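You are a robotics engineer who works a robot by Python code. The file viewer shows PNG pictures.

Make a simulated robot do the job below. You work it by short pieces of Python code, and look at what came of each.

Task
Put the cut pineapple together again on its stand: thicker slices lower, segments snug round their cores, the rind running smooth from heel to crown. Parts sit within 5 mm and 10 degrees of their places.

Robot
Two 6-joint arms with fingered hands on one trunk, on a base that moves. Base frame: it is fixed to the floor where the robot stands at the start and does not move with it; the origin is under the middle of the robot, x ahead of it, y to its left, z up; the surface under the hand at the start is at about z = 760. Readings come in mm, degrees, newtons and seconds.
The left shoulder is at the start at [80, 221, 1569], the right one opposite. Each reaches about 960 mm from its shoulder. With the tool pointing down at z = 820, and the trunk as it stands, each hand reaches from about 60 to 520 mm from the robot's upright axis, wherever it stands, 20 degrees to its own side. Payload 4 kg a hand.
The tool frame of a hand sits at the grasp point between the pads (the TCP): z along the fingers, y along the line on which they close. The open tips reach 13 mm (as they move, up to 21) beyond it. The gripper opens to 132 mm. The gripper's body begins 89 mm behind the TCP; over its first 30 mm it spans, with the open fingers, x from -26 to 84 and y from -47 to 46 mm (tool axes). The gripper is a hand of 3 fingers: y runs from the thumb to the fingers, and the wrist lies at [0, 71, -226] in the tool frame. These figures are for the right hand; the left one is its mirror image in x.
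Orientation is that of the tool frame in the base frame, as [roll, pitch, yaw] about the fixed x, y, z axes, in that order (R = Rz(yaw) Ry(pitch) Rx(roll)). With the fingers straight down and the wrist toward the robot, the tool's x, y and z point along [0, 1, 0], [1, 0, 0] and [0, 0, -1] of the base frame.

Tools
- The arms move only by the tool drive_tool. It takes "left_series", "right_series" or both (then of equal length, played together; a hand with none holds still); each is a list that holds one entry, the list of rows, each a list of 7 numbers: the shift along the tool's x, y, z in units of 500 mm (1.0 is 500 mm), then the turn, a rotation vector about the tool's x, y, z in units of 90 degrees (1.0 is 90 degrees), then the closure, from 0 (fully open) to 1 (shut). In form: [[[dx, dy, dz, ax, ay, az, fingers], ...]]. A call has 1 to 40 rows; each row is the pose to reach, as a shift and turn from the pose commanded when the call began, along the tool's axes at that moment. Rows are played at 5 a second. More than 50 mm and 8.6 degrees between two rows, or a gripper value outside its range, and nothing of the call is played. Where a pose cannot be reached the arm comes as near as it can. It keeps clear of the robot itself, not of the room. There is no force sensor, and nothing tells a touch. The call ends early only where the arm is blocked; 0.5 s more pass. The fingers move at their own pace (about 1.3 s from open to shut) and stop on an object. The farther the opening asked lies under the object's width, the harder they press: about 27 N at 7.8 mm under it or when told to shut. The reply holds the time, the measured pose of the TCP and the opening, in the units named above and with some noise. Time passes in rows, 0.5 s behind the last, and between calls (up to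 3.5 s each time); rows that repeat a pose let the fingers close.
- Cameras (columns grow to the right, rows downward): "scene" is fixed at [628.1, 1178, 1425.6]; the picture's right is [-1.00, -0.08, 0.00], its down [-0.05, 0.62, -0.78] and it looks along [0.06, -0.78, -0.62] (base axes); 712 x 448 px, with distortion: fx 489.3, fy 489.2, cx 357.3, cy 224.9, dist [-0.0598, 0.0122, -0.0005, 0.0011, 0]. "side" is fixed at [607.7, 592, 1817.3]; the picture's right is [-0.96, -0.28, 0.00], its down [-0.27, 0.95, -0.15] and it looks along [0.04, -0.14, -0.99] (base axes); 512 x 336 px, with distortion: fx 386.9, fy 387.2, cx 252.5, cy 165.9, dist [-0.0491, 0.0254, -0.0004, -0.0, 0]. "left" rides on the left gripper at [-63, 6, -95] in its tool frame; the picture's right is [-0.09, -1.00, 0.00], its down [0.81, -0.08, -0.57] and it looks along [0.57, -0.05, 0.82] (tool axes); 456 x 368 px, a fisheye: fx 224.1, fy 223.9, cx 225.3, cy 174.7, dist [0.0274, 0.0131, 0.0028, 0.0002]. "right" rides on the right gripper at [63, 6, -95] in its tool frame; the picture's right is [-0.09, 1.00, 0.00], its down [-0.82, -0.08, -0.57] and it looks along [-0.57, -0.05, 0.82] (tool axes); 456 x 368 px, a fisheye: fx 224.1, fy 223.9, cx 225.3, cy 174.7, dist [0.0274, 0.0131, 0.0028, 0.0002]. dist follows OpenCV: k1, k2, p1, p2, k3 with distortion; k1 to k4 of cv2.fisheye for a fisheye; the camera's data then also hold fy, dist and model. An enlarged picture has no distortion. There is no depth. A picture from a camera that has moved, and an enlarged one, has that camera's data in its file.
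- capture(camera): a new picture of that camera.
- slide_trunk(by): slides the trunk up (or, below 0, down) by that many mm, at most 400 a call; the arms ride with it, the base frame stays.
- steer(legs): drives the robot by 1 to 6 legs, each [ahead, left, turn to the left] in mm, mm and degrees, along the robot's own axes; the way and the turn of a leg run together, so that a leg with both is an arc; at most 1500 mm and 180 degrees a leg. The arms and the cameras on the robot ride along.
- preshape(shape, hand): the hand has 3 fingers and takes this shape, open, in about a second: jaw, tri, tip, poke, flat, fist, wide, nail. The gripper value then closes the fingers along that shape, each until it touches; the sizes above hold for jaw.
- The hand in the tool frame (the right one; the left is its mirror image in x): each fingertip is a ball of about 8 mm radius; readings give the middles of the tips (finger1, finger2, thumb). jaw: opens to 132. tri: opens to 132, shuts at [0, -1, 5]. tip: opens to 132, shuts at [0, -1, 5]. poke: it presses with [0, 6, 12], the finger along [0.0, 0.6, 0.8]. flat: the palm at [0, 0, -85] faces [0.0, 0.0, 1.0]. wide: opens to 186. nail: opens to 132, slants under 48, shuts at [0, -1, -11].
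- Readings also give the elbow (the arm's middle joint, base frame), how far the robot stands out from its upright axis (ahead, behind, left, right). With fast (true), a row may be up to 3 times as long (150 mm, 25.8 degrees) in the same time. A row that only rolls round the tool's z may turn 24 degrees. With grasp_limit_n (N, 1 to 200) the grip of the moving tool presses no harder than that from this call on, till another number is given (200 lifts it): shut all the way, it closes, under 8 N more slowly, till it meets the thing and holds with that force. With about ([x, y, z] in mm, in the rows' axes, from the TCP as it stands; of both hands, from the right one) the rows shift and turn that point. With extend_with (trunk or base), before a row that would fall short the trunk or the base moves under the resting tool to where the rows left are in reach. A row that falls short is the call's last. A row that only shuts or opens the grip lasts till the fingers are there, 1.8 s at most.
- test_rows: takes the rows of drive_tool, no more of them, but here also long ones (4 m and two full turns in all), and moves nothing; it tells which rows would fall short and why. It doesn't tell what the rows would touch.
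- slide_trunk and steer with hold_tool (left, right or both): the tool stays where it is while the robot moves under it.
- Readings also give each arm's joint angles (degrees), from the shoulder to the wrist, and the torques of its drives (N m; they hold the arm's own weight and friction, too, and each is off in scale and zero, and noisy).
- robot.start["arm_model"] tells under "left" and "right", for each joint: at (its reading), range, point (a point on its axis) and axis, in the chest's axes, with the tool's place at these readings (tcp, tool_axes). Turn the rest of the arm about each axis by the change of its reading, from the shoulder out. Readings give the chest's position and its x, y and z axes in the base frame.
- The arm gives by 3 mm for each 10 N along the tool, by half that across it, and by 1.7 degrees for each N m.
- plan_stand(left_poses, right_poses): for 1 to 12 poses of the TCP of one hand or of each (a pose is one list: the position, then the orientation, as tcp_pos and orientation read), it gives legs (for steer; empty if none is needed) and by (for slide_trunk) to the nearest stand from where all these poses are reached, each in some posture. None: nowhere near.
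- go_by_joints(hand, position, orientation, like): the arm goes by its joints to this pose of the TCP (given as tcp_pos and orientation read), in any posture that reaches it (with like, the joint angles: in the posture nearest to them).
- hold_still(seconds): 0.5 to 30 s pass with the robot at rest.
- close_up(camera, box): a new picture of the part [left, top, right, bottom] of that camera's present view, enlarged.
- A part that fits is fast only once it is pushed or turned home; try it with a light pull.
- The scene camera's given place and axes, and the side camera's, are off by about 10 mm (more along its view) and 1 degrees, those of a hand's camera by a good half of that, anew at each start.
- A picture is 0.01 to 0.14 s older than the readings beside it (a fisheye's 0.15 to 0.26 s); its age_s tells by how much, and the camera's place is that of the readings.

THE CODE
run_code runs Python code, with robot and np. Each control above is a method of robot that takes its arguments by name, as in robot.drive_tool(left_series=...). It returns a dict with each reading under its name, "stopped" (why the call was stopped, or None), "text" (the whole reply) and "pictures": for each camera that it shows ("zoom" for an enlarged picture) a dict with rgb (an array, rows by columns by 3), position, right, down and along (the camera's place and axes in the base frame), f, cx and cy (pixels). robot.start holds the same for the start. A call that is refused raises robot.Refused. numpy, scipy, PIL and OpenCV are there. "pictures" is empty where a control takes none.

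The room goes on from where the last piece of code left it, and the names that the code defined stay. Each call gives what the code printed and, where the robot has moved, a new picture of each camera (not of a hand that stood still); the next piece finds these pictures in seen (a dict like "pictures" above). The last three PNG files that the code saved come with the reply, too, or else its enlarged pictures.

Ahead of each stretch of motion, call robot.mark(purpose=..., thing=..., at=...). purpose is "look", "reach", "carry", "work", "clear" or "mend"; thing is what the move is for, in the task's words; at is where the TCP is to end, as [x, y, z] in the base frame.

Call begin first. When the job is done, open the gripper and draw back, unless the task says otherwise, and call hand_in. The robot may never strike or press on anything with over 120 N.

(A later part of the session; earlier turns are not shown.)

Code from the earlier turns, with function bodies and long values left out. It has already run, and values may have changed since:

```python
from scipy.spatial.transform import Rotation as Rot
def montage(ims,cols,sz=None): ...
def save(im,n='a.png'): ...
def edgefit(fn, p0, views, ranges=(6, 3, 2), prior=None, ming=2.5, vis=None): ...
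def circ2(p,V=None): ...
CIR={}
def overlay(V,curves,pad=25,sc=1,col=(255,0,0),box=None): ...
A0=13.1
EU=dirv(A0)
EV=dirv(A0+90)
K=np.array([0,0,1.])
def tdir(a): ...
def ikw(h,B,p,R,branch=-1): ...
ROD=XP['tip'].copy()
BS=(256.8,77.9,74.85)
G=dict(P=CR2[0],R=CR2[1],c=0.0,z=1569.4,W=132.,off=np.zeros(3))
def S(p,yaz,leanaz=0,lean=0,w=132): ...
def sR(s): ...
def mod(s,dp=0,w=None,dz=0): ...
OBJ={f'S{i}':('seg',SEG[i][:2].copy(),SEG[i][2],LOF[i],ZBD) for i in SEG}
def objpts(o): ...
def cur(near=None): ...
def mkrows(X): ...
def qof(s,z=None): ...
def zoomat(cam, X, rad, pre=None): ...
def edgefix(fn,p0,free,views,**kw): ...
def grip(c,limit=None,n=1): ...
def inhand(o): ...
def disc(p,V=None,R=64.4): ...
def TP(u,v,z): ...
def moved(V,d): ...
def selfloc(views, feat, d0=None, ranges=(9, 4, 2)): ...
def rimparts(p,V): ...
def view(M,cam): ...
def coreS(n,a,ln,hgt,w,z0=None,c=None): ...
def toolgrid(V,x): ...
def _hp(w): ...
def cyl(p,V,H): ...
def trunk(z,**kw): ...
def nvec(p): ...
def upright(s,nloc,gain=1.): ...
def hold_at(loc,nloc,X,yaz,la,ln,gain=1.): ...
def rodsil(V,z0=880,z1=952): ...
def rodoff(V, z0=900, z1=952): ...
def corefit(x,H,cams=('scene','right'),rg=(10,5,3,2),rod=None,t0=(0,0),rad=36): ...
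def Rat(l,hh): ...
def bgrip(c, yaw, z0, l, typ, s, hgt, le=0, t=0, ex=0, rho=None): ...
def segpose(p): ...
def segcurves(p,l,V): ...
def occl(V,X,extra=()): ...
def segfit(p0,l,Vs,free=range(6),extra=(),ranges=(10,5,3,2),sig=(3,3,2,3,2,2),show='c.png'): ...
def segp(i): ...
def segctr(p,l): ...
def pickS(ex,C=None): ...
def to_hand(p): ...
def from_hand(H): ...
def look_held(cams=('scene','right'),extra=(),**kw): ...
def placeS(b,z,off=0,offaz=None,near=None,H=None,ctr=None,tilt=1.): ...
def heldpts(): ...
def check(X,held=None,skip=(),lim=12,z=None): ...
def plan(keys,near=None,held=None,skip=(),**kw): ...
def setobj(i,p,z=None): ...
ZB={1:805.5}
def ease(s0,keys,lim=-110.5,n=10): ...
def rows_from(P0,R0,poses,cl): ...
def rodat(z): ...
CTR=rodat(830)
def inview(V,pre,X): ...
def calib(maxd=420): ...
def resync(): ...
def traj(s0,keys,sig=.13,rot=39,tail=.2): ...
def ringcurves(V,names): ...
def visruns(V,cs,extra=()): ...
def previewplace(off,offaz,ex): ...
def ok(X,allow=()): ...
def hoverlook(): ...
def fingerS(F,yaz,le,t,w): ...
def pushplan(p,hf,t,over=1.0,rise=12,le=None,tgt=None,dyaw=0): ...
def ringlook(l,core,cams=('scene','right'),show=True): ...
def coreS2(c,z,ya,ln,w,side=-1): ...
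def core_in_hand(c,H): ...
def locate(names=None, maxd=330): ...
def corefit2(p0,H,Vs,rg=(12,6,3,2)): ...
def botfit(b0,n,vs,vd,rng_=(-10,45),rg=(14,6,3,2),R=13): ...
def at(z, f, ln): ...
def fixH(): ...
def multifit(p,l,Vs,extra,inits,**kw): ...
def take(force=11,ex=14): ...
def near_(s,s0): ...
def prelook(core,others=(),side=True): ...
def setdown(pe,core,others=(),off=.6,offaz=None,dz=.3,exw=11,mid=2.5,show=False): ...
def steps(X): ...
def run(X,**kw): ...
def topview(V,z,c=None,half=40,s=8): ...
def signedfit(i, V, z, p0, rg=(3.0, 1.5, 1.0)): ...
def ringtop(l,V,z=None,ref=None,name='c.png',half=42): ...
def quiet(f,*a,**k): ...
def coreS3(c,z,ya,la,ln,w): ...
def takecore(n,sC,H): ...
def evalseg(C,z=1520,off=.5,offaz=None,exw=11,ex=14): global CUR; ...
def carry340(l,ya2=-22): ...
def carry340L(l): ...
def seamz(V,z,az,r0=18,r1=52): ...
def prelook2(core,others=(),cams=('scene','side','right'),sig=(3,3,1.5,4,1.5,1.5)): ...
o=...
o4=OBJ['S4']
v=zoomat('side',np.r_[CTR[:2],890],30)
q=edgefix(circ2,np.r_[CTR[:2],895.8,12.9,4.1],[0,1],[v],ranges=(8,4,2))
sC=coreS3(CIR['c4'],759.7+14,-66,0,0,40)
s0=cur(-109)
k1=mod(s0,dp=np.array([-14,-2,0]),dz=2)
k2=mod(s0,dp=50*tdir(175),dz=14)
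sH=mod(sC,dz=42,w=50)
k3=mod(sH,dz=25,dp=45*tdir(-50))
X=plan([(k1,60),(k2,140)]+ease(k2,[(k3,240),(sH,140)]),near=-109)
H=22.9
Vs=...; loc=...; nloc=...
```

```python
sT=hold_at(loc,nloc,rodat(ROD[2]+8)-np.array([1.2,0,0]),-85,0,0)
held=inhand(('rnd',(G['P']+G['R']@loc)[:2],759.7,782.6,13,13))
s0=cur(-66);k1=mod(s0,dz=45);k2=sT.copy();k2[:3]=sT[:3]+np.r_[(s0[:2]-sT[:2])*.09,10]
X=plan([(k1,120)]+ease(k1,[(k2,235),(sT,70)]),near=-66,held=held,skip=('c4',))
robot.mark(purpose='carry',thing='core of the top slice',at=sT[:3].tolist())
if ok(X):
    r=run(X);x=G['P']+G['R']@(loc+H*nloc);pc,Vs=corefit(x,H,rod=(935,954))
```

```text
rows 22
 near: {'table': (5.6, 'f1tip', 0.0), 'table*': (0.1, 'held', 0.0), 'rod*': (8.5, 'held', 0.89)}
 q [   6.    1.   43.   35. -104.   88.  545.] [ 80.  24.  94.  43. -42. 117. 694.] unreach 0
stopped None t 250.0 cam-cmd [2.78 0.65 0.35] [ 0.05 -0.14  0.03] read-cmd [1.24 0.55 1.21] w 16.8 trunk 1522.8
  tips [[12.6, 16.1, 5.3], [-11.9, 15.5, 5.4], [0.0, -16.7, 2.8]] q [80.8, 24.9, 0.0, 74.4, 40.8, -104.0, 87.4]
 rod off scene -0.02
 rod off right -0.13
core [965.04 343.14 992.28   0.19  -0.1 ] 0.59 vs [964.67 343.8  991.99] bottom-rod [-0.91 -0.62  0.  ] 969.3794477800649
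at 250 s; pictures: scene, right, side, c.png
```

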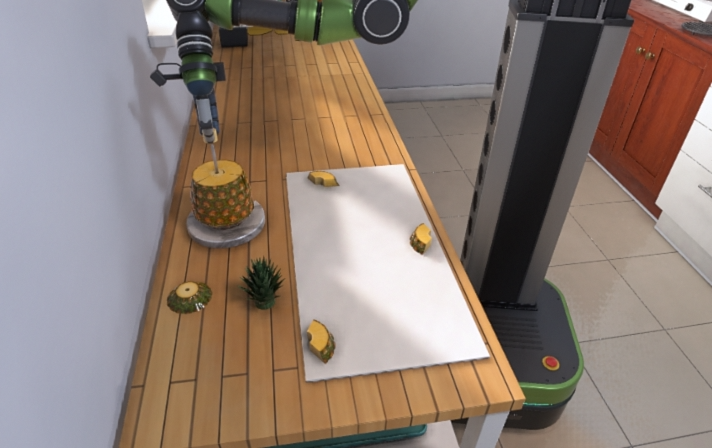

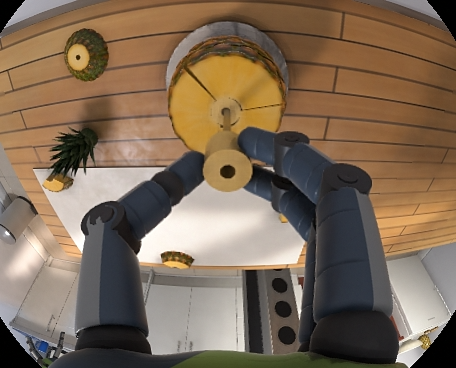

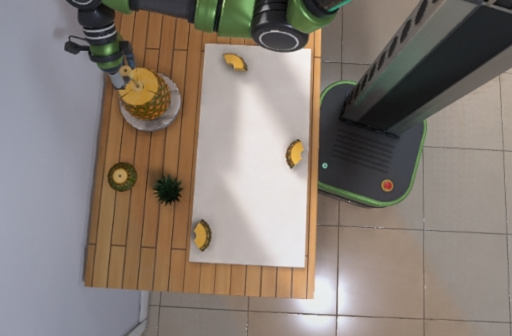

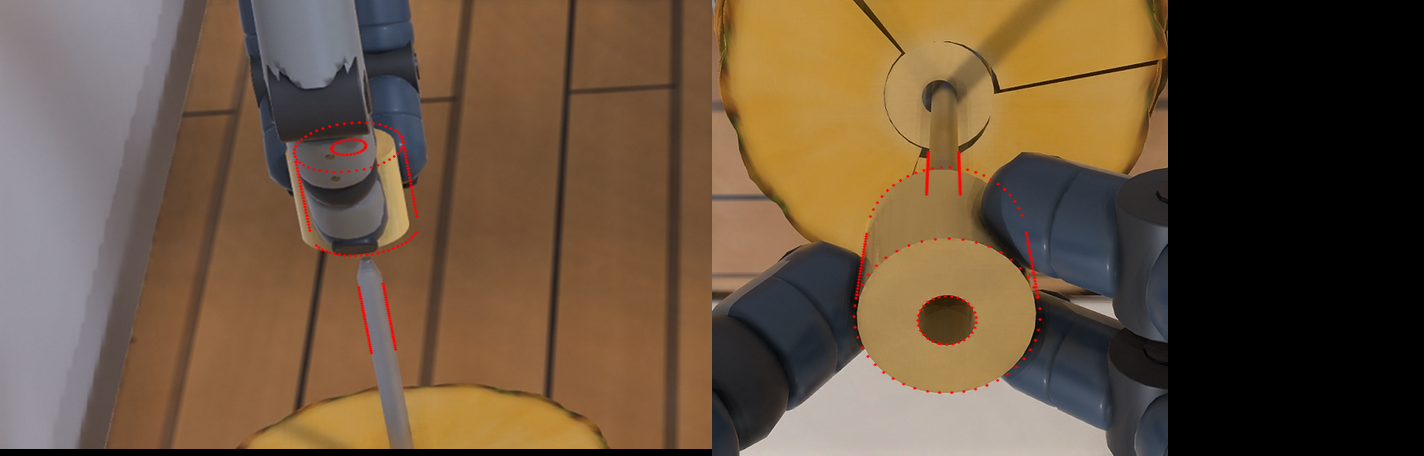

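```python
def corefit3(x,H,rod=(935,954),inits=((0,0,0),(2,0,0),(2,0,1.5),(-1,0,0))):
    Vs=[zoomat(c,x-(H/2+12)*K,36) for c in('scene','side','right')]
    for j in (0,2):
        t,nn=rodoff(Vs[j],*rod);Vs[j]=moved(Vs[j],np.r_[-t*nn,0,0,0])
    al=np.cross(nn,K);res=[]
    idx={}
    for V in Vs:
        out=[]
        for k_,c in enumerate(cyl(np.r_[x,0,0],V,H)):
            i_=np.where(~occl(V,c))[0];out+=[(k_,r_) for r_ in np.split(i_,np.where(np.diff(i_)>1)[0]+1) if len(r_)>=3]
        idx[id(V)]=out
    def fn(p,V):
        q=p[:5].copy()
        if V['cam']=='right': q[:3]-=p[5]*al+p[6]*K
        cs=cyl(q,V,H);return [cs[k_][r_] for k_,r_ in idx[id(V)]]
    W=[V for V in Vs if idx[id(V)]]
    for d in inits:
        d=np.array(d,float);o=edgefit(fn,np.r_[x+d,0,0,d@al,d[2]],W,ranges=(7,4,3,2),ming=1.5,prior=lambda p:p[5:]/3);b=o[0][:3]-H*nvec(o[0]);res.append((o[1]/o[2],o[0]));print(o[0],round(o[1],2),o[2],'bottom-rod',(b-rodat(b[2]))[:2],round(b[2],1))
    p=min(res,key=lambda r:r[0])[1];save(montage([overlay(v,fn(p,v),box=(0,0,999,999)) for v in W],3),'c.png');return p
p=corefit3(pc[:3],H)
```

```text
[966.77 343.56 992.94  -0.46  -1.44  -3.61   3.26] 0.59 288 bottom-rod [1.07 0.33] 970.0
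[966.73 343.54 992.94  -0.54  -1.55  -3.69   3.38] 0.64 293 bottom-rod [1.07 0.37] 970.1
[966.75 343.54 992.9   -0.51  -1.57  -3.7    3.36] 0.59 291 bottom-rod [1.08 0.37] 970.0
[964.79 343.16 992.42   4.68  -1.09  -2.36   4.14] 0.51 226 bottom-rod [-2.95 -0.2 ] 969.6
at 250 s; pictures: none, as the robot has not moved
```

View /workdir/runs/start0/c.png

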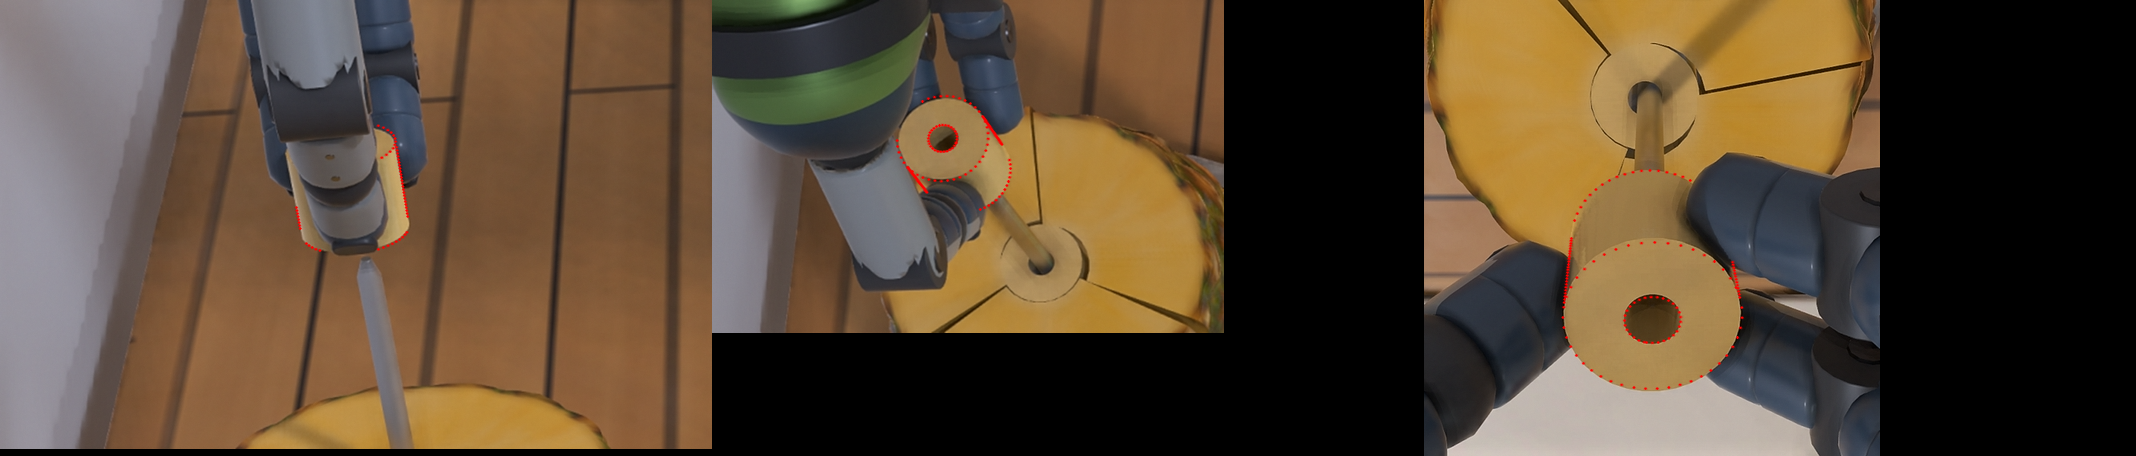

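```python
n=nvec([0,0,0,-.5,-1.1]);b=p[:3]-H*nvec(p)
loc=G['R'].T@(b-G['P']);nloc=G['R'].T@n
ks=[(hold_at(loc,nloc,rodat(z),-85,0,0),v) for z,v in((ROD[2]+4,14),(ROD[2]-8,30),(ROD[2]-28,55),(903,80),(896.5,30))]
held=((objpts(('rnd',np.zeros(2),0,H,13,13)))@Rot.align_vectors([n],[K])[0].as_matrix().T+b-G['P'])@G['R']
robot.mark(purpose='carry',thing='core of the top slice',at=ks[-1][0][:3].tolist())
X=plan(ks,near=-85,held=held,skip=('c4',),tail=0)
if ok(X,allow=('S9*','S5*','S12*')): r=run(X)
```

```text
rows 11
 near: {'rod*': (4.5, 'held', 0.43), 'rod': (8.9, 'f1tip', 0.86), 'S5*': (1.1, 'held', 0.98), 'S9*': (-0.2, 'held', 0.98), 'S12*': (-0.2, 'held', 0.98), 'c2*': (0.7, 'held', 0.98), 'S5': (4.0, 'thtip', 0.98), 'S9': (4.7, 'f2tip', 0.98), 'S12': (4.4, 'f1tip', 0.98), 'c2': (6.7, 'thtip', 0.98)}
 q [  80.   24.   60.   38. -103.   80.  617.] [ 80.  25.  74.  40. -94.  88. 658.] unreach 0
stopped None t 252.4 cam-cmd [2.64 0.62 1.32] [-0.16 -0.24  0.09] read-cmd [2.25 0.45 1.62] w 15.8 trunk 1522.8
  tips [[11.7, 14.7, 5.0], [-11.9, 15.5, 5.4], [-0.1, -17.2, 3.5]] q [80.2, 26.1, 0.0, 60.6, 38.4, -94.5, 80.1]
at 252 s; pictures: scene, right, side
```

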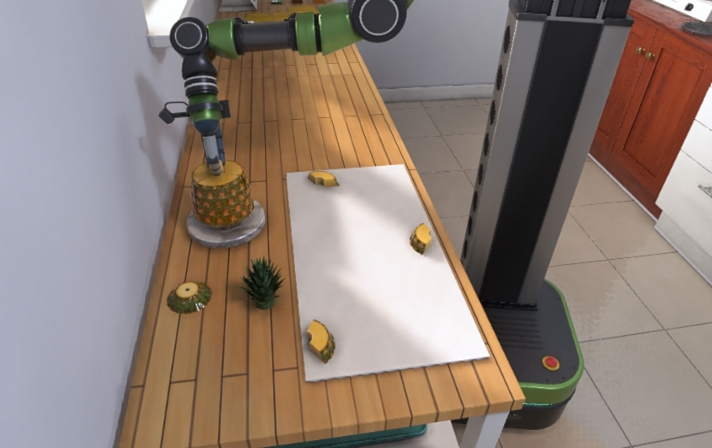

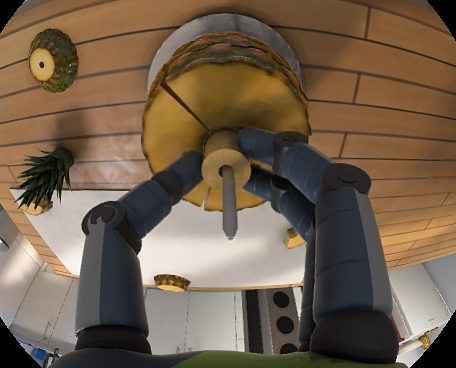

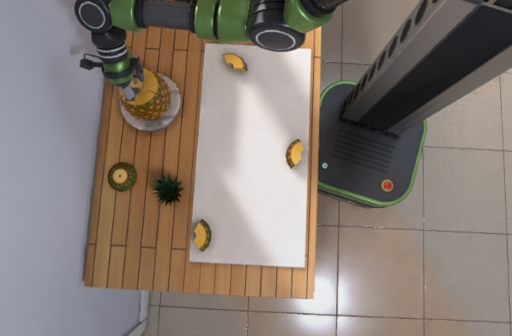

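```python
ZB[4]=896.7;OBJ['c4']=('rnd',CTR[:2].copy(),895.8,918.7,13,13)
C7=dict(i=7,l=4,typ='B1',s=1,hgt=16.3,le=2,t=11,b=340,rho=21.8,name='first segment of the top slice')
C10=dict(i=10,l=4,typ='B1',s=1,hgt=16.3,le=4,t=11,b=100,rho=20,name='second segment of the top slice')
C1=dict(i=1,l=4,typ='B1',s=-1,hgt=16.3,le=4,t=10,b=220,rho=20,name='third segment of the top slice')
print('S7');evalseg(C7,off=.1,exw=10)
for z in (1520,1490):print('S10',z);evalseg(C10,z=z,off=17,offaz=80,exw=10)
sv=dict(OBJ);setobj(7,np.r_[CTR[:2],ZB[4],340+A0]);setobj(10,np.r_[(CTR+17*tdir(80))[:2],ZB[4],100+A0])
print('S1');evalseg(C1,off=19,offaz=240,exw=8)
OBJ.update(sv)
```

```text
S7
pick [533.4 385.  786.5 -42.5  -6.8   8.9  35.6]
 near: {'table': (1.7, 'thtip', 0.0)}
 q [ 29. -24.  96.  30. -77.  81. 538.] [ 29. -24.  96.  30. -77.  81. 538.] unreach 0
place [992.9 350.7 917.8 -51.5  -5.3   9.9   0. ]
 near: {'S5': (2.4, 'thtip', 0.5), 'S12': (4.6, 'thtip', 0.0), 'c2': (7.2, 'thtip', 0.0), 'c4': (1.2, 'thtip', 0.0), 'rod': (11.3, 'thtip', 0.0)}
 q [  74.   34.   49.   22. -102.   54.  684.] [  74.   34.   49.   22. -102.   54.  684.] unreach 0
S10 1520
pick [ 718.9  651.5  786.5 -207.1    8.    -8.6   36.6]
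 near: {'table': (1.6, 'thtip', 0.0)}
 q [ 26.  26.  38. -33. -58. -87. 702.] [ 26.  26.  38. -33. -58. -87. 702.] unreach 0
place [947.1 381.8 917.8  68.5  -7.8  -8.8   0. ]
 near: {'S5': (2.3, 'thtip', 0.5), 'S9': (3.4, 'thtip', 0.5), 'c2': (7.4, 'thtip', 0.5), 'c4': (2.2, 'thtip', 0.5)}
 q [  65.   22.   68.  -27. -102.  -60.  637.] [  65.   22.   68.  -27. -102.  -60.  637.] unreach 0
S10 1490
pick [ 718.9  651.5  786.5 -207.1    8.    -8.6   36.6]
 near: {'table': (1.6, 'thtip', 0.0)}
 q [ 26.  22.  50. -30. -65. -91. 681.] [ 26.  22.  50. -30. -65. -91. 681.] unreach 0
place [947.1 381.8 917.8  68.5  -7.8  -8.8   0. ]
 near: {'S5': (2.3, 'thtip', 0.5), 'S9': (3.4, 'thtip', 0.5), 'c2': (7.4, 'thtip', 0.5), 'c4': (2.2, 'thtip', 0.5)}
 q [  65.   22.   74.  -28. -107.  -63.  620.] [  65.   22.   74.  -28. -107.  -63.  620.] unreach 0
S1
pick [763.2 169.8 786.5 -87.5  -4.4   9.8  37. ]
 near: {'table': (2.2, 'thtip', 0.0)}
 q [101.  -8.  83.  28. -88.  56. 586.] [101.  -8.  83.  28. -88.  56. 586.] unreach 0
place [ 938.1  310.   917.8 -108.5   -0.6   10.8    0. ]
 near: {'S5': (6.4, 'thtip', 0.5), 'S9': (3.0, 'thtip', 0.5), 'S10': (2.7, 'thlink', 0.5), 'c2': (9.0, 'thtip', 0.5), 'c4': (2.7, 'thtip', 0.5)}
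 q [ 79.  13.  81.  28. -83. 102. 596.] [ 79.  13.  81.  28. -83. 102. 596.] unreach 0
at 252 s; pictures: none, as the robot has not moved
```

```python
CUR=C7
robot.mark(purpose='clear',thing='core of the top slice',at=(G['P']+45*tdir(185)+22*K).tolist())
r=grip(1-44/186);G['hold']=0;G['heldname']=None
s0=cur(-85);sH=mod(pickS(26),dz=42)
k1=mod(s0,dp=10*tdir(185),dz=13);k2=mod(s0,dp=52*tdir(182),dz=22,w=48)
X=plan([(k1,70),(k2,130)]+ease(k2,[(mod(sH,dz=18,dp=45*tdir(-20)),240),(sH,140)]),near=-85)
robot.mark(purpose='reach',thing=CUR['name'],at=pickS(0)[:3].tolist())
if ok(X): r=run(X);p1=hoverlook()
```

```text
stopped None t 253.8 cam-cmd [2.55 0.64 1.31] [-0.15 -0.25  0.08] read-cmd [2.15 0.45 1.62] w 42.8 trunk 1522.8
  tips [[12.1, 30.5, 4.7], [-11.9, 29.8, 4.8], [0.4, -31.2, 3.1]] q [80.2, 26.0, 0.0, 60.6, 38.4, -94.5, 80.1]
rows 16
 near: {'S5': (3.9, 'thtip', 0.0), 'S9': (5.0, 'f2tip', 0.0), 'S12': (4.6, 'f1tip', 0.0), 'c4': (7.3, 'f1tip', 0.14)}
 q [  29.  -26.   60.   28. -104.   72.  495.] [ 80.  25. 106.  39. -82.  84. 658.] unreach 0
NOT RUN right hand would fall short: row 13, 14, 15, 16 (row 13: the arm would meet the robot's body; short by 20.0 mm and 1.0 degrees; the last pose is in reach with the trunk moved by 50.0 mm; with extend_with the robot looks for a place from which the rows are in reach)
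at 254 s; pictures: scene, right, side
```

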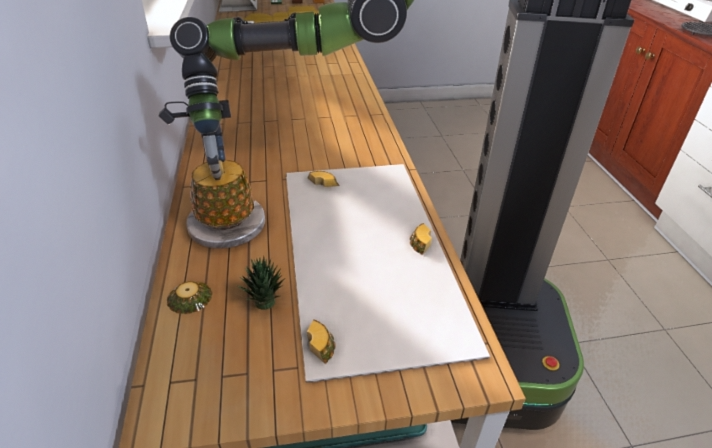

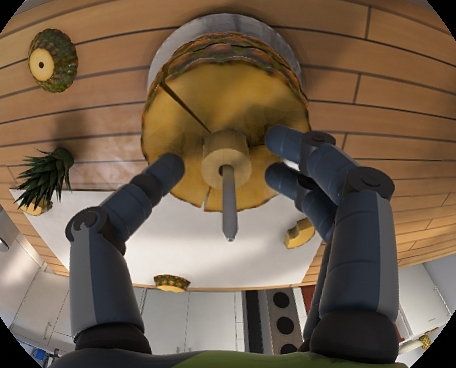

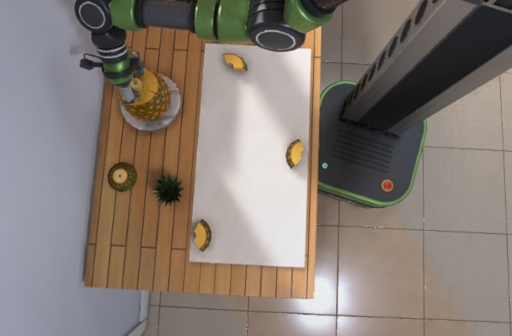

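```python
def tst(states):
    rows=mkrows(np.array(states));t=robot.test_rows(right_series=[rows]);return t['text'].split('\n')[0][:170]
mid=S(TP(800,220,880),-60,100,8,50)
for le in (2,8,14):
    C=dict(C7,le=le);sP=pickS(14,C)
    print(le,qof(sP).round(),tst([k2,mid,mod(sP,dp=60*tdir(10),dz=30),sP]))
    for dz,dp in((30,0),(30,20),(30,40)):
        s=mod(sP,dz=dz,dp=dp*tdir(30));print('   ',dz,dp,qof(s).round(),tst([k2,mid,mod(sP,dp=70*tdir(10),dz=35),s]))
```

```text
2 [ 29. -23.  95.  30. -77.  81.] every row is in reach
    30 0 [ 29. -25. 102.  29. -81.  83.] right hand would fall short: row 4 (row 4: the arm would meet the robot's body; short by 12.0 mm and 0.0 degrees; the last pose is in reach with the trunk moved by 50.0 m
    30 20 [ 30. -22. 100.  29. -82.  83.] every row is in reach
    30 40 [ 31. -19.  98.  29. -84.  82.] every row is in reach
8 [ 29. -20.  92.  29. -82.  85.] every row is in reach
    30 0 [ 29. -21.  99.  29. -86.  87.] every row is in reach
    30 20 [ 30. -19.  97.  29. -88.  87.] every row is in reach
    30 40 [ 31. -16.  95.  28. -89.  86.] every row is in reach
14 [ 29. -16.  89.  29. -87.  89.] every row is in reach
    30 0 [ 29. -18.  95.  29. -91.  91.] every row is in reach
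    30 20 [ 30. -15.  93.  28. -92.  90.] every row is in reach
    30 40 [ 31. -12.  91.  28. -93.  89.] every row is in reach
at 254 s; pictures: scene, side
```

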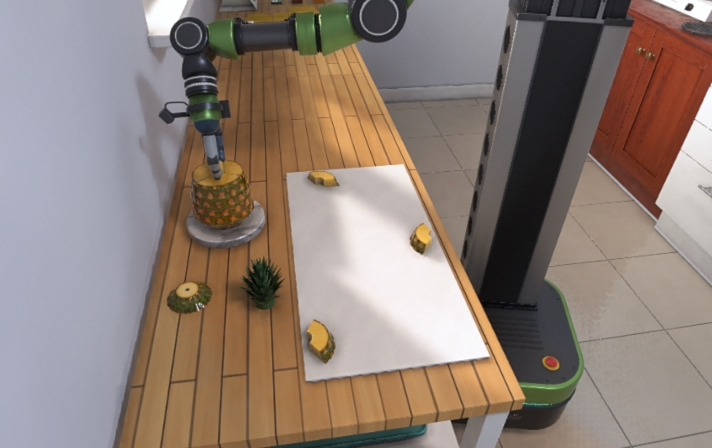

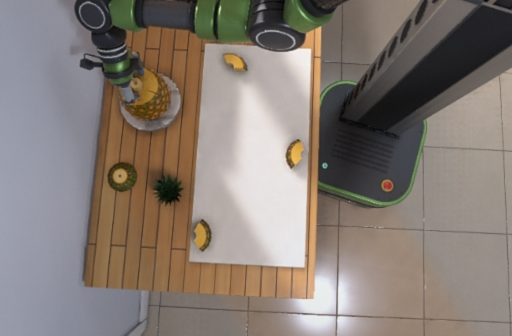

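```python
C7['le']=5;CUR=C7;evalseg(C7,off=.1,exw=10)
sH=mod(pickS(26),dz=34,dp=10*tdir(30));sH[4:6]+=2*np.array([np.cos(.8),np.sin(.8)])
X=plan([(k1,70),(k2,130)]+ease(k2,[(mod(sH,dz=18,dp=55*tdir(5)),240),(sH,140)]),near=-85)
if ok(X): r=run(X);p1=hoverlook()
```

```text
pick [533.5 385.2 786.5 -42.5  -4.7  11.1  35.6]
 near: {'table': (1.7, 'thtip', 0.0)}
 q [ 29. -22.  94.  29. -80.  83. 543.] [ 29. -22.  94.  29. -80.  83. 543.] unreach 0
place [993.  350.9 917.8 -51.5  -2.9  11.7   0. ]
 near: {'S5': (2.4, 'thtip', 0.5), 'S12': (4.6, 'thtip', 0.0), 'c2': (7.2, 'thtip', 0.0), 'c4': (1.1, 'thtip', 0.0), 'rod': (11.2, 'thtip', 0.0)}
 q [  74.   37.   44.   20. -102.   55.  693.] [  74.   37.   44.   20. -102.   55.  693.] unreach 0
rows 16
 near: {'S5': (3.9, 'thtip', 0.0), 'S9': (5.0, 'f2tip', 0.0), 'S12': (4.6, 'f1tip', 0.0), 'c4': (7.3, 'f1tip', 0.14)}
 q [  29.  -21.   60.   28. -103.   77.  523.] [ 80.  25.  99.  38. -87.  87. 658.] unreach 0
stopped None t 258.0 cam-cmd [ 2.88  0.65 -1.16] [-0.18 -0.24 -0.07] read-cmd [ 1.67 -0.12  0.62] w 60.9 trunk 1522.7
  tips [[12.1, 39.4, 5.2], [-12.7, 38.1, 5.4], [0.3, -39.7, 4.6]] q [30.8, -20.7, 0.0, 99.6, 28.5, -87.5, 85.6]
seg [507.62 374.84 765.7    1.54   0.     0.  ] d [ 0.11  0.48  0.   -0.57  0.    0.  ] err 0.25 97
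seg [506.47 374.63 765.7    1.99   0.     0.  ] d [-1.05  0.27  0.   -0.13  0.    0.  ] err 0.21 72
at 258 s; pictures: scene, right, side, c.png
```

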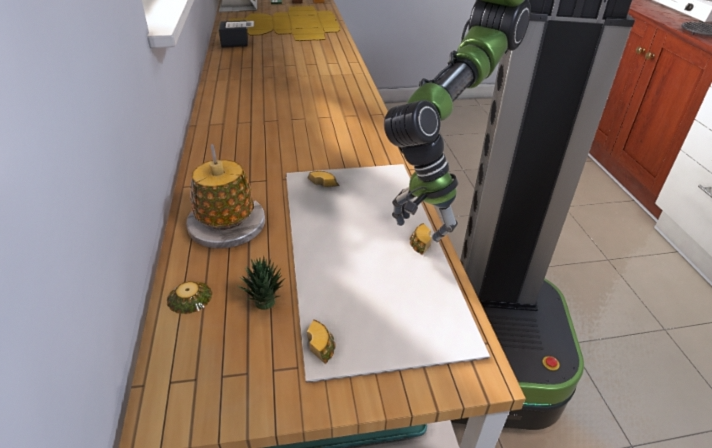

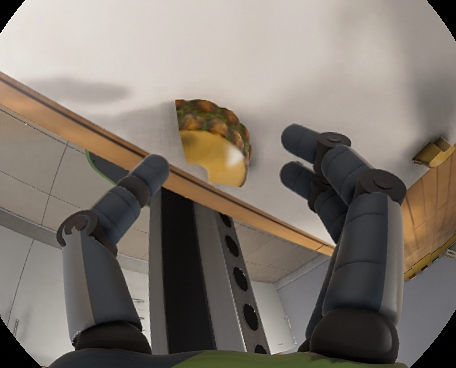

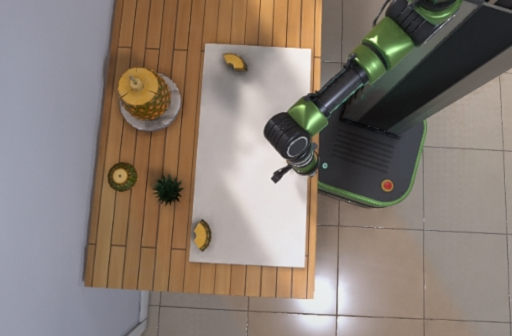

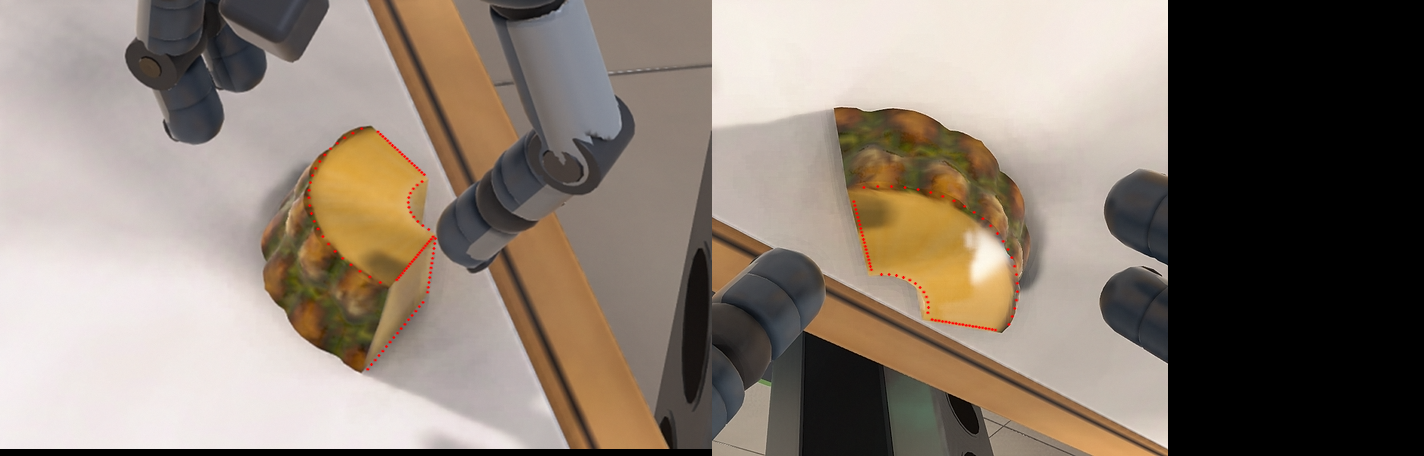

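```python
Vs=[zoomat(c,np.r_[CTR[:2],910],30) for c in('scene','side')]
q=edgefix(circ2,np.r_[CTR[:2],918.7,12.9,4.1],[0,1,2],Vs,ranges=(10,5,2));print(q,q[0][:2]-CTR[:2]);OBJ['c4']=('rnd',q[0][:2],q[0][2]-22.9,q[0][2],13,13)
CUR['hgt']=17;setobj(7,segp(7)*.3+p1*.7)
print(take(11,17))
```

```text
(array([965.02, 344.75, 917.83,  12.9 ,   4.1 ]), np.float64(0.25), 149) [-0.51  0.49]
rows 5
 near: {'S7': (1.4, 'f2tip', 0.96), 'table': (2.2, 'thtip', 0.96)}
 q [ 28. -22.  94.  29. -87.  83. 523.] [ 29. -21.  99.  29. -79.  87. 545.] unreach 0
NOT RUN {'S7': (1.4, 'f2tip', 0.96)}
False
at 258 s; pictures: 854_zoom.png, 855_zoom.png
```

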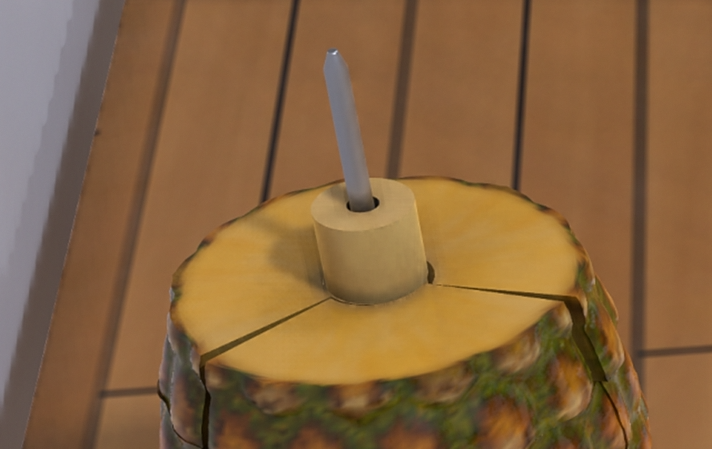

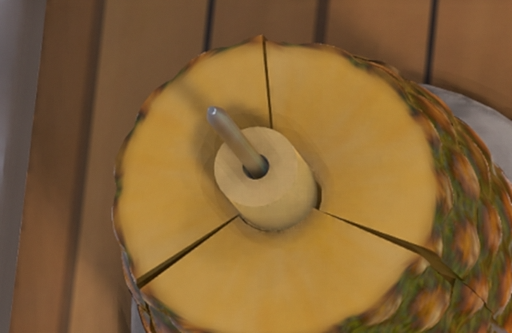

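```python
def pickS(ex,C=None):
    C=C or CUR;o=OBJ[f"S{C['i']}"];s=bgrip(o[1],o[2]-A0,o[4],C['l'],C['typ'],C['s'],C['hgt'],C['le'],C['t'],ex,C.get('rho'));s[:3]+=C.get('sh',0)*sR(s)[:,1];return s
CUR['sh']=1.8;CUR['hgt']=16.7
print(take(11,16))
```

```text
rows 5
 near: {'S7': (2.7, 'f2tip', 0.92), 'table': (2.3, 'thtip', 0.96)}
 q [ 29. -22.  94.  29. -87.  83. 523.] [ 29. -21.  99.  29. -80.  87. 545.] unreach 0
stopped None t 259.3 cam-cmd [ 0.98  1.18 -0.18] [ 0.05 -0.08 -0.22] read-cmd [1.08 0.54 0.28] w 51.0 trunk 1522.8
  tips [[11.9, 34.3, 5.6], [-12.2, 34.1, 5.4], [0.1, -33.6, 3.2]] q [30.4, -21.7, 0.0, 94.5, 29.3, -80.3, 82.0]
stopped None t 261.0 cam-cmd [ 0.85  0.92 -0.46] [ 0.01 -0.12 -0.21] read-cmd [1.08 0.24 0.08] w 35.8 trunk 1522.7
  tips [[11.1, 18.3, 4.7], [-11.9, 26.7, 4.7], [0.0, -29.3, 3.9]] q [30.4, -21.7, 0.0, 94.4, 29.2, -80.2, 82.0]
expected width 35.31591570060043
seg [505.09 374.84 765.7    1.31   0.     0.  ] d [-1.69  0.29  0.   -0.72  0.    0.  ] err 0.28 72
True
at 261 s; pictures: scene, right, side, c.png
```

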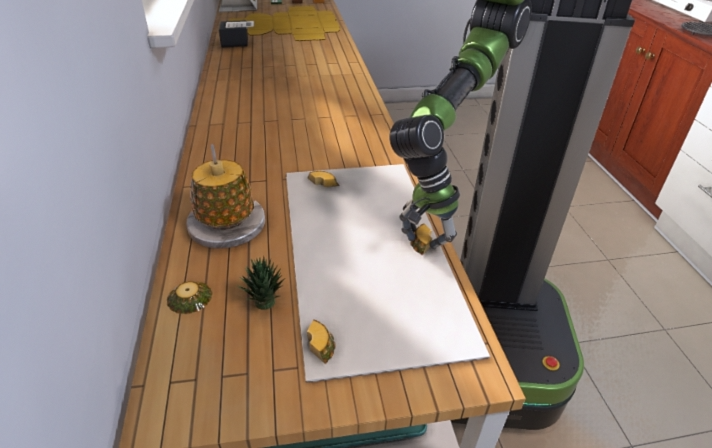

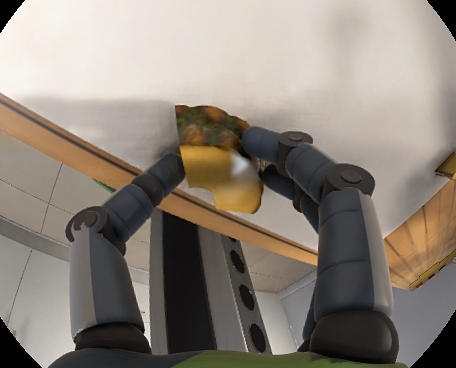

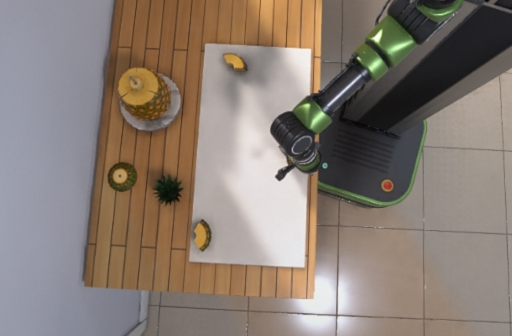

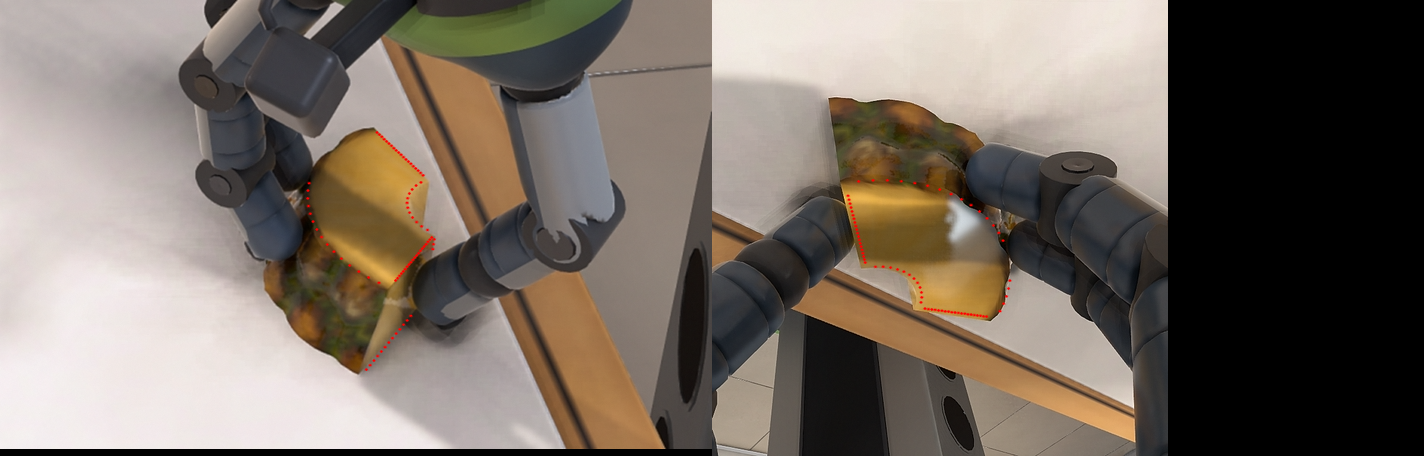

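```python
s0=cur(-42);k1=mod(s0,dz=22,dp=6*tdir(0))
robot.mark(purpose='carry',thing=CUR['name'],at=placeS(340,ZB[4],0)[:3].tolist())
X=plan([(mod(s0,dz=8),45),(k1,70)],near=-42,held=heldpts(),skip=('S7',),tail=0)
def held_look():
    p=from_hand(G['Hfit']);setobj(CUR['i'],p);Vs=[zoomat(c,segctr(p,CUR['l']),55) for c in('scene','right')]
    return segfit(p,CUR['l'],Vs,ranges=(8,5,3,2),sig=(3,3,2,4,3,3))
if ok(X): r=run(X);ph=held_look()
```

```text
rows 5
 near: {'table': (3.8, 'thtip', 0.0), 'table*': (0.0, 'held', 0.0)}
 q [ 29. -22.  94.  29. -83.  83. 527.] [ 30. -22.  98.  29. -80.  84. 545.] unreach 0
stopped None t 262.3 cam-cmd [1.44 0.11 0.14] [-0.01 -0.2  -0.2 ] read-cmd [ 0.44 -0.82  0.18] w 33.6 trunk 1522.7
  tips [[11.7, 17.2, 4.8], [-11.9, 26.7, 4.7], [-0.2, -27.0, 3.5]] q [31.5, -22.3, 0.0, 98.8, 28.8, -84.0, 82.9]
seg [511.08 374.17 786.59   1.21   0.1    0.7 ] d [ 0.14 -2.03 -1.11 -0.1   0.1   0.7 ] err 0.41 128
at 262 s; pictures: scene, right, side, c.png
```

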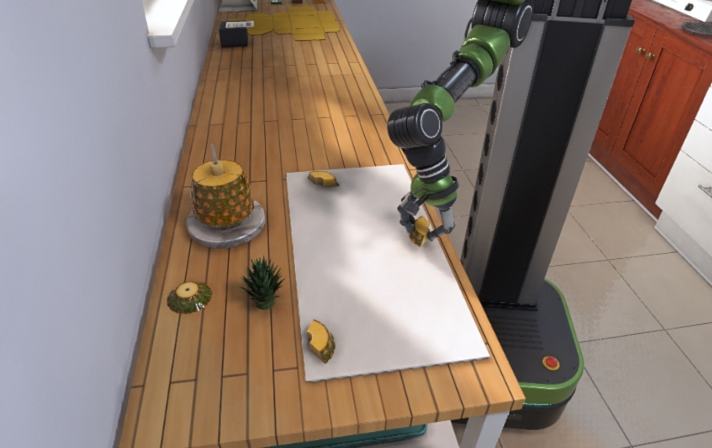

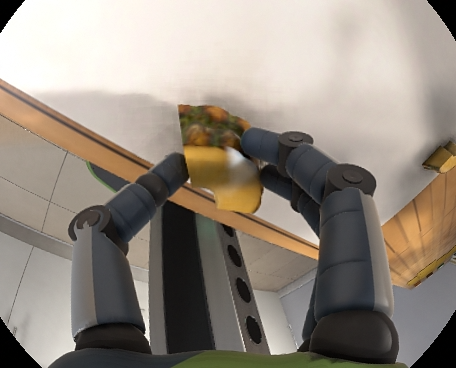

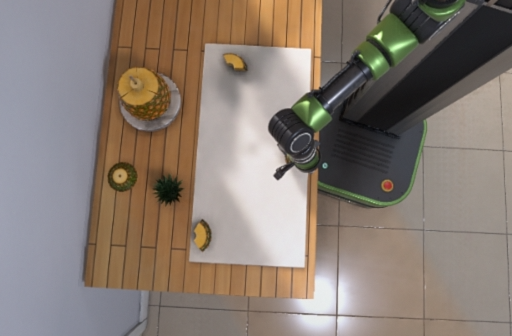

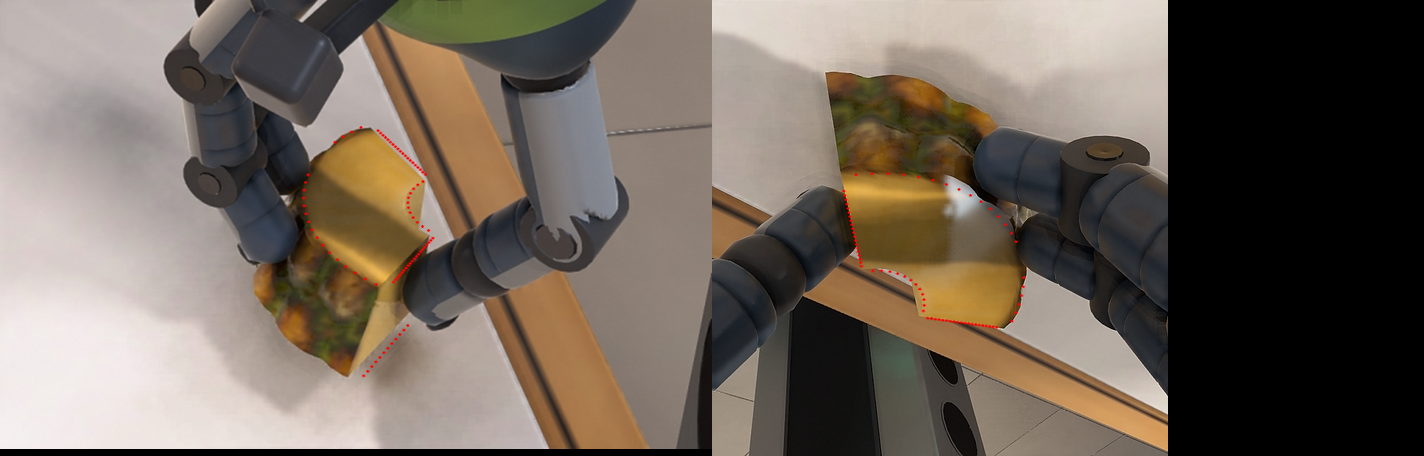

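```python
p=from_hand(G['Hfit']);Vs=[zoomat(c,segctr(p,4),55) for c in('scene','side','right')]
Vs[2]=moved(Vs[2],np.array([.8,0,0,0,0,0]))
pm=multifit(p,4,Vs,(),[np.array(d,float) for d in ([1,-1,0,0,0,0],[3,-2,-1,0,-3,-4],[3,-2,0,0,0,-5],[2,-3,-1,0,-5,-2])],ranges=(7,4,3,2),sig=(4,4,3,4,6,6));print(p)
```

```text
[513.55 376.43 786.86  -0.03   1.58  -2.3 ] ['0.43', '159']
[513.57 376.42 786.85  -0.03   1.55  -2.33] ['0.47', '161']
[513.55 376.44 786.87  -0.05   1.58  -2.28] ['0.47', '159']
Traceback (most recent call last):
  File "code149", line 3, in <module>
    pm=multifit(p,4,Vs,(),[np.array(d,float) for d in ([1,-1,0,0,0,0],[3,-2,-1,0,-3,-4],[3,-2,0,0,0,-5],[2,-3,-1,0,-5,-2])],ranges=(7,4,3,2),sig=(4,4,3,4,6,6));print(p)
  File "code80", line 11, in multifit
    q=res[0][1];save(montage([overlay(v,visruns(v,segcurves(q,l,v)),box=(0,0,999,999)) for v in Vs],3 if len(Vs)>2 else 2),'c.png');return q
                              ~~~~~~~^^^^^^^^^^^^^^^^^^^^^^^^^^^^^^^^^^^^^^^^^^^^^^^^^
  File "code8", line 64, in overlay
    U=np.vstack([pj(V,c) for c in curves]); lo=np.maximum(U.min(0)-pad,0).astype(int); hi=(U.max(0)+pad).astype(int)
ValueError: need at least one array to concatenate
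at 262 s; pictures: 872_zoom.png, 873_zoom.png, 875_zoom.png
```

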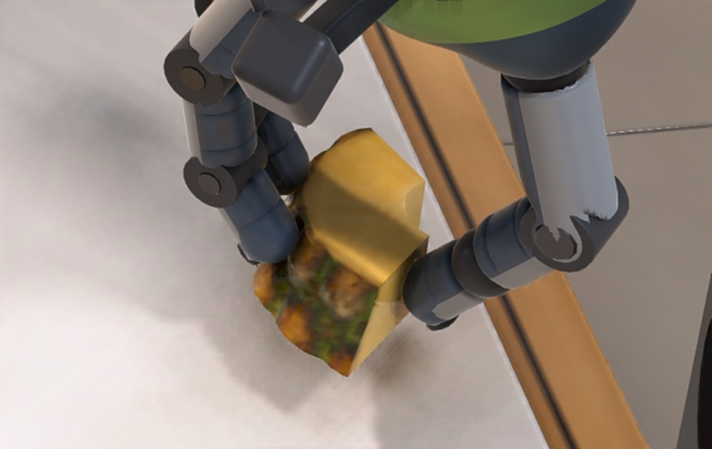

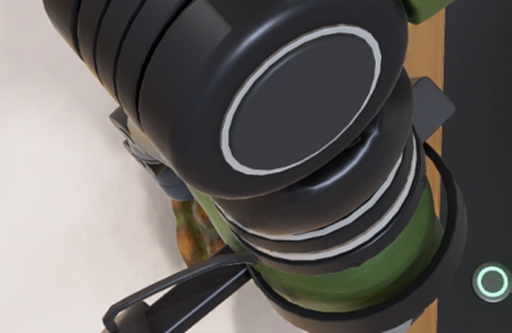

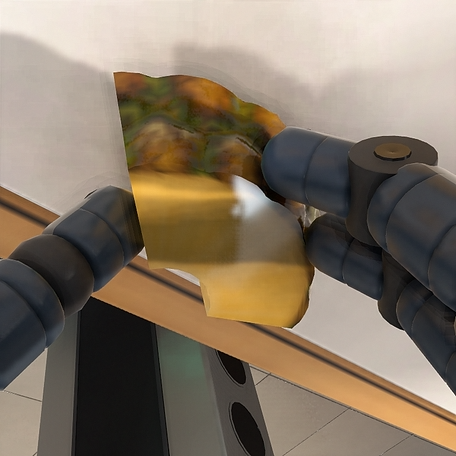

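View /workdir/runs/start0/c.png

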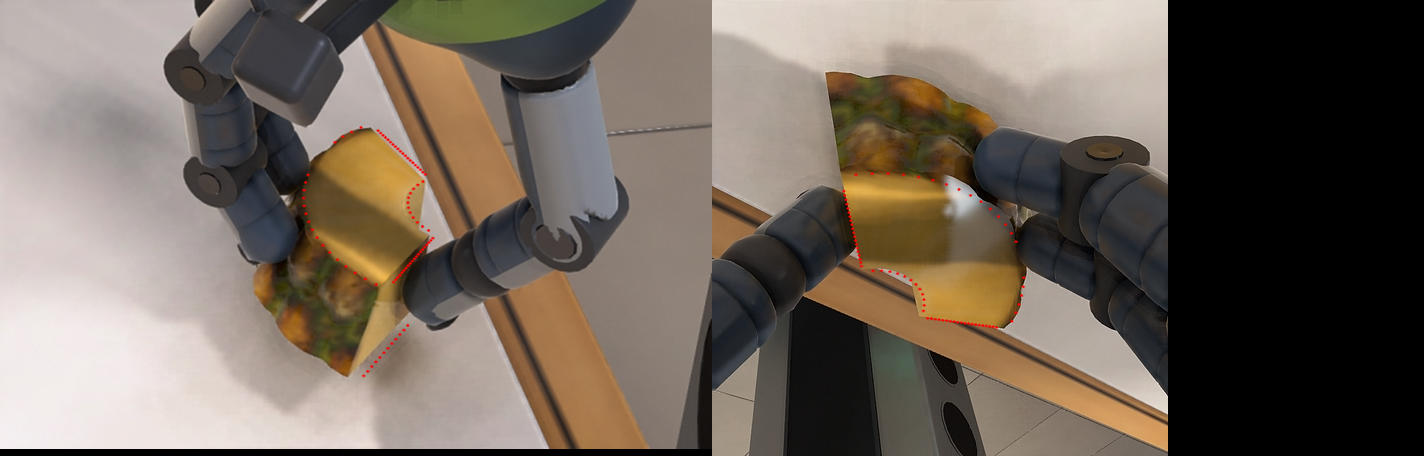

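```python
_ov=overlay
def overlay(V,curves,**k):
    return V['img'] if not len(curves) else _ov(V,curves,**k)
G['H']=to_hand(np.array([512.5,376.4,786.9,.2,1.2,-1.8]));G['Hfit']=G['H']
s0=cur(-42);z=ZB[4]
a=placeS(350,z+15,110,-135,near=-45);b_=placeS(345,z+14,72,-85,near=-50);c_=placeS(342,z+12,55,-52,near=-50);d_=placeS(340,z+9,28,-30,near=-50);sE=placeS(340,z+7,13,near=-50)
k1=mod(s0,dz=18,dp=30*tdir(-10))
X=plan([(k1,110)]+ease(k1,[(a,230),(b_,190),(c_,150),(d_,100),(sE,55)]),near=-42,held=heldpts(),skip=('S7',))
print(np.c_[X[:,:3]@EU,X[:,:3]@EV,X[:,2:6]].round(0))
```

```text
extra lean 15.0 end 0.0
rows 21
 near: {'S9*': (11.8, 'held', 0.54), 'rod': (-1.9, 'thlink', 0.71), 'wall': (-5.7, 'wrist', 0.76), 'S12*': (7.0, 'held', 0.92), 'c4': (7.4, 'thtip', 0.95), 'S12': (11.0, 'thtip', 0.99), 'c4*': (11.6, 'held', 0.96)}
 q [  30.  -22.   29.   12. -111.   38.  517.] [ 80.  46. 101.  29. -83.  84. 713.] unreach 0
[[ 616.  253.  811.  -43.   -5.   11.]
 [ 627.  251.  817.  -43.   -5.   11.]
 [ 650.  242.  828.  -42.   -5.   11.]
 [ 683.  223.  840.  -42.   -5.   11.]
 [ 720.  200.  852.  -42.   -5.   11.]
 [ 757.  177.  864.  -41.   -5.   11.]
 [ 794.  154.  876.  -41.   -7.   11.]
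 [ 831.  130.  888.  -41.  -11.   11.]
 [ 869.  107.  900.  -40.  -14.   11.]
 [ 906.   84.  912.  -40.  -16.   12.]
 [ 943.   62.  924.  -40.  -17.   13.]
 [ 980.   48.  931.  -40.  -16.   13.]
 [1014.   46.  932.  -42.  -11.   13.]
 [1041.   48.  932.  -44.   -6.   12.]
 [1065.   60.  931.  -46.   -4.   12.]
 [1076.   79.  929.  -48.   -4.   12.]
 [1074.   96.  928.  -49.   -3.   12.]
 [1067.  106.  926.  -49.   -2.   12.]
 [1062.  111.  925.  -49.   -1.   12.]
 [1061.  112.  925.  -49.   -1.   12.]
 [1061.  112.  925.  -49.   -1.   12.]]
at 262 s; pictures: none, as the robot has not moved
```

```python
G['H']=to_hand(np.array([512.3,376.4,787,.2,.8,-1.2]));G['Hfit']=G['H']
a=placeS(8,z+16,105,128,near=-25);b_=placeS(8,z+13,58,80,near=-25);c_=placeS(355,z+9,28,35,near=-35);sE=placeS(340,z+7,13,near=-50)
for s_ in (b_,c_): s_[4]-=4
k1=mod(s0,dz=18,dp=30*tdir(0))
X=plan([(k1,110)]+ease(k1,[(a,230),(b_,170),(c_,100),(sE,55)]),near=-42,held=heldpts(),skip=('S7',))
print(np.c_[X[:,:3]@EU,X[:,:3]@EV,X[:,2:6]].round(0))
if ok(X): r=run(X);pa,pb=prelook2('c4',sig=(3,3,2,4,3,3))
```

```text
extra lean 13.0 end 0.0
rows 21
 near: {'S5*': (7.8, 'held', 0.76), 'S12*': (7.0, 'held', 0.85), 'wall': (3.1, 'wrist', 0.96), 'S5': (11.5, 'thtip', 0.82), 'S12': (11.1, 'thtip', 0.99), 'c4*': (11.4, 'held', 0.85), 'c4': (7.4, 'thtip', 0.99)}
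 q [  30.  -22.   34.   11. -111.   35.  522.] [ 74.  42. 100.  29. -83.  84. 708.] unreach 0
[[ 616.  253.  811.  -43.   -5.   11.]
 [ 627.  253.  817.  -43.   -5.   11.]
 [ 651.  252.  828.  -42.   -5.   11.]
 [ 688.  248.  841.  -40.   -5.   11.]
 [ 730.  243.  855.  -37.   -6.   11.]
 [ 772.  238.  868.  -35.   -7.   10.]
 [ 815.  233.  882.  -32.   -9.    9.]
 [ 857.  228.  895.  -29.  -12.    8.]
 [ 900.  223.  909.  -27.  -16.    7.]
 [ 942.  217.  922.  -24.  -18.    7.]
 [ 981.  210.  931.  -22.  -18.    7.]
 [1015.  201.  933.  -22.  -16.    8.]
 [1042.  189.  932.  -22.  -14.    9.]
 [1058.  174.  930.  -25.  -12.   10.]
 [1065.  156.  929.  -30.  -10.   11.]
 [1068.  140.  927.  -35.   -8.   11.]
 [1066.  128.  926.  -41.   -6.   11.]
 [1063.  119.  926.  -46.   -4.   12.]
 [1061.  113.  925.  -49.   -2.   12.]
 [1061.  112.  925.  -50.   -2.   12.]
 [1061.  111.  925.  -50.   -2.   12.]]
stopped None t 267.6 cam-cmd [ 0.59  1.18 -2.08] [ 0.08 -0.15  0.13] read-cmd [0.35 0.34 0.5 ] w 31.3 trunk 1521.6
  tips [[12.8, 16.3, 5.4], [-12.1, 24.8, 5.1], [-0.1, -26.1, 3.0]] q [74.5, 42.5, 0.0, 34.9, 19.1, -100.9, 51.6]
hand true-cmd [3.01 1.71 0.  ] (np.float64(0.3006529021930579), 38)
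expected [981.44 344.41 903.7   -6.9   -0.    -0.  ]
scene seg [980.26 346.66 903.7   -7.14  -0.    -0.  ] d [-1.17  2.26  0.   -0.24  0.    0.  ] err 0.47 51
side seg [978.66 344.14 903.7   -9.36  -0.    -0.  ] d [-2.78 -0.26  0.   -2.46  0.    0.  ] err 0.54 66
right seg [981.22 344.63 903.7   -8.54  -0.    -0.  ] d [-0.22  0.22  0.   -1.64  0.    0.  ] err 0.31 74
[981.24 344.78 903.51  -6.5   -2.01  -1.17] ['0.33', '160']
[981.01 343.15 902.59  -7.86  -1.92  -0.37] ['0.34', '153']
[982.22 341.61 903.09  -5.33  -3.83  -1.41] ['0.55', '153']
at 268 s; pictures: scene, right, side
```

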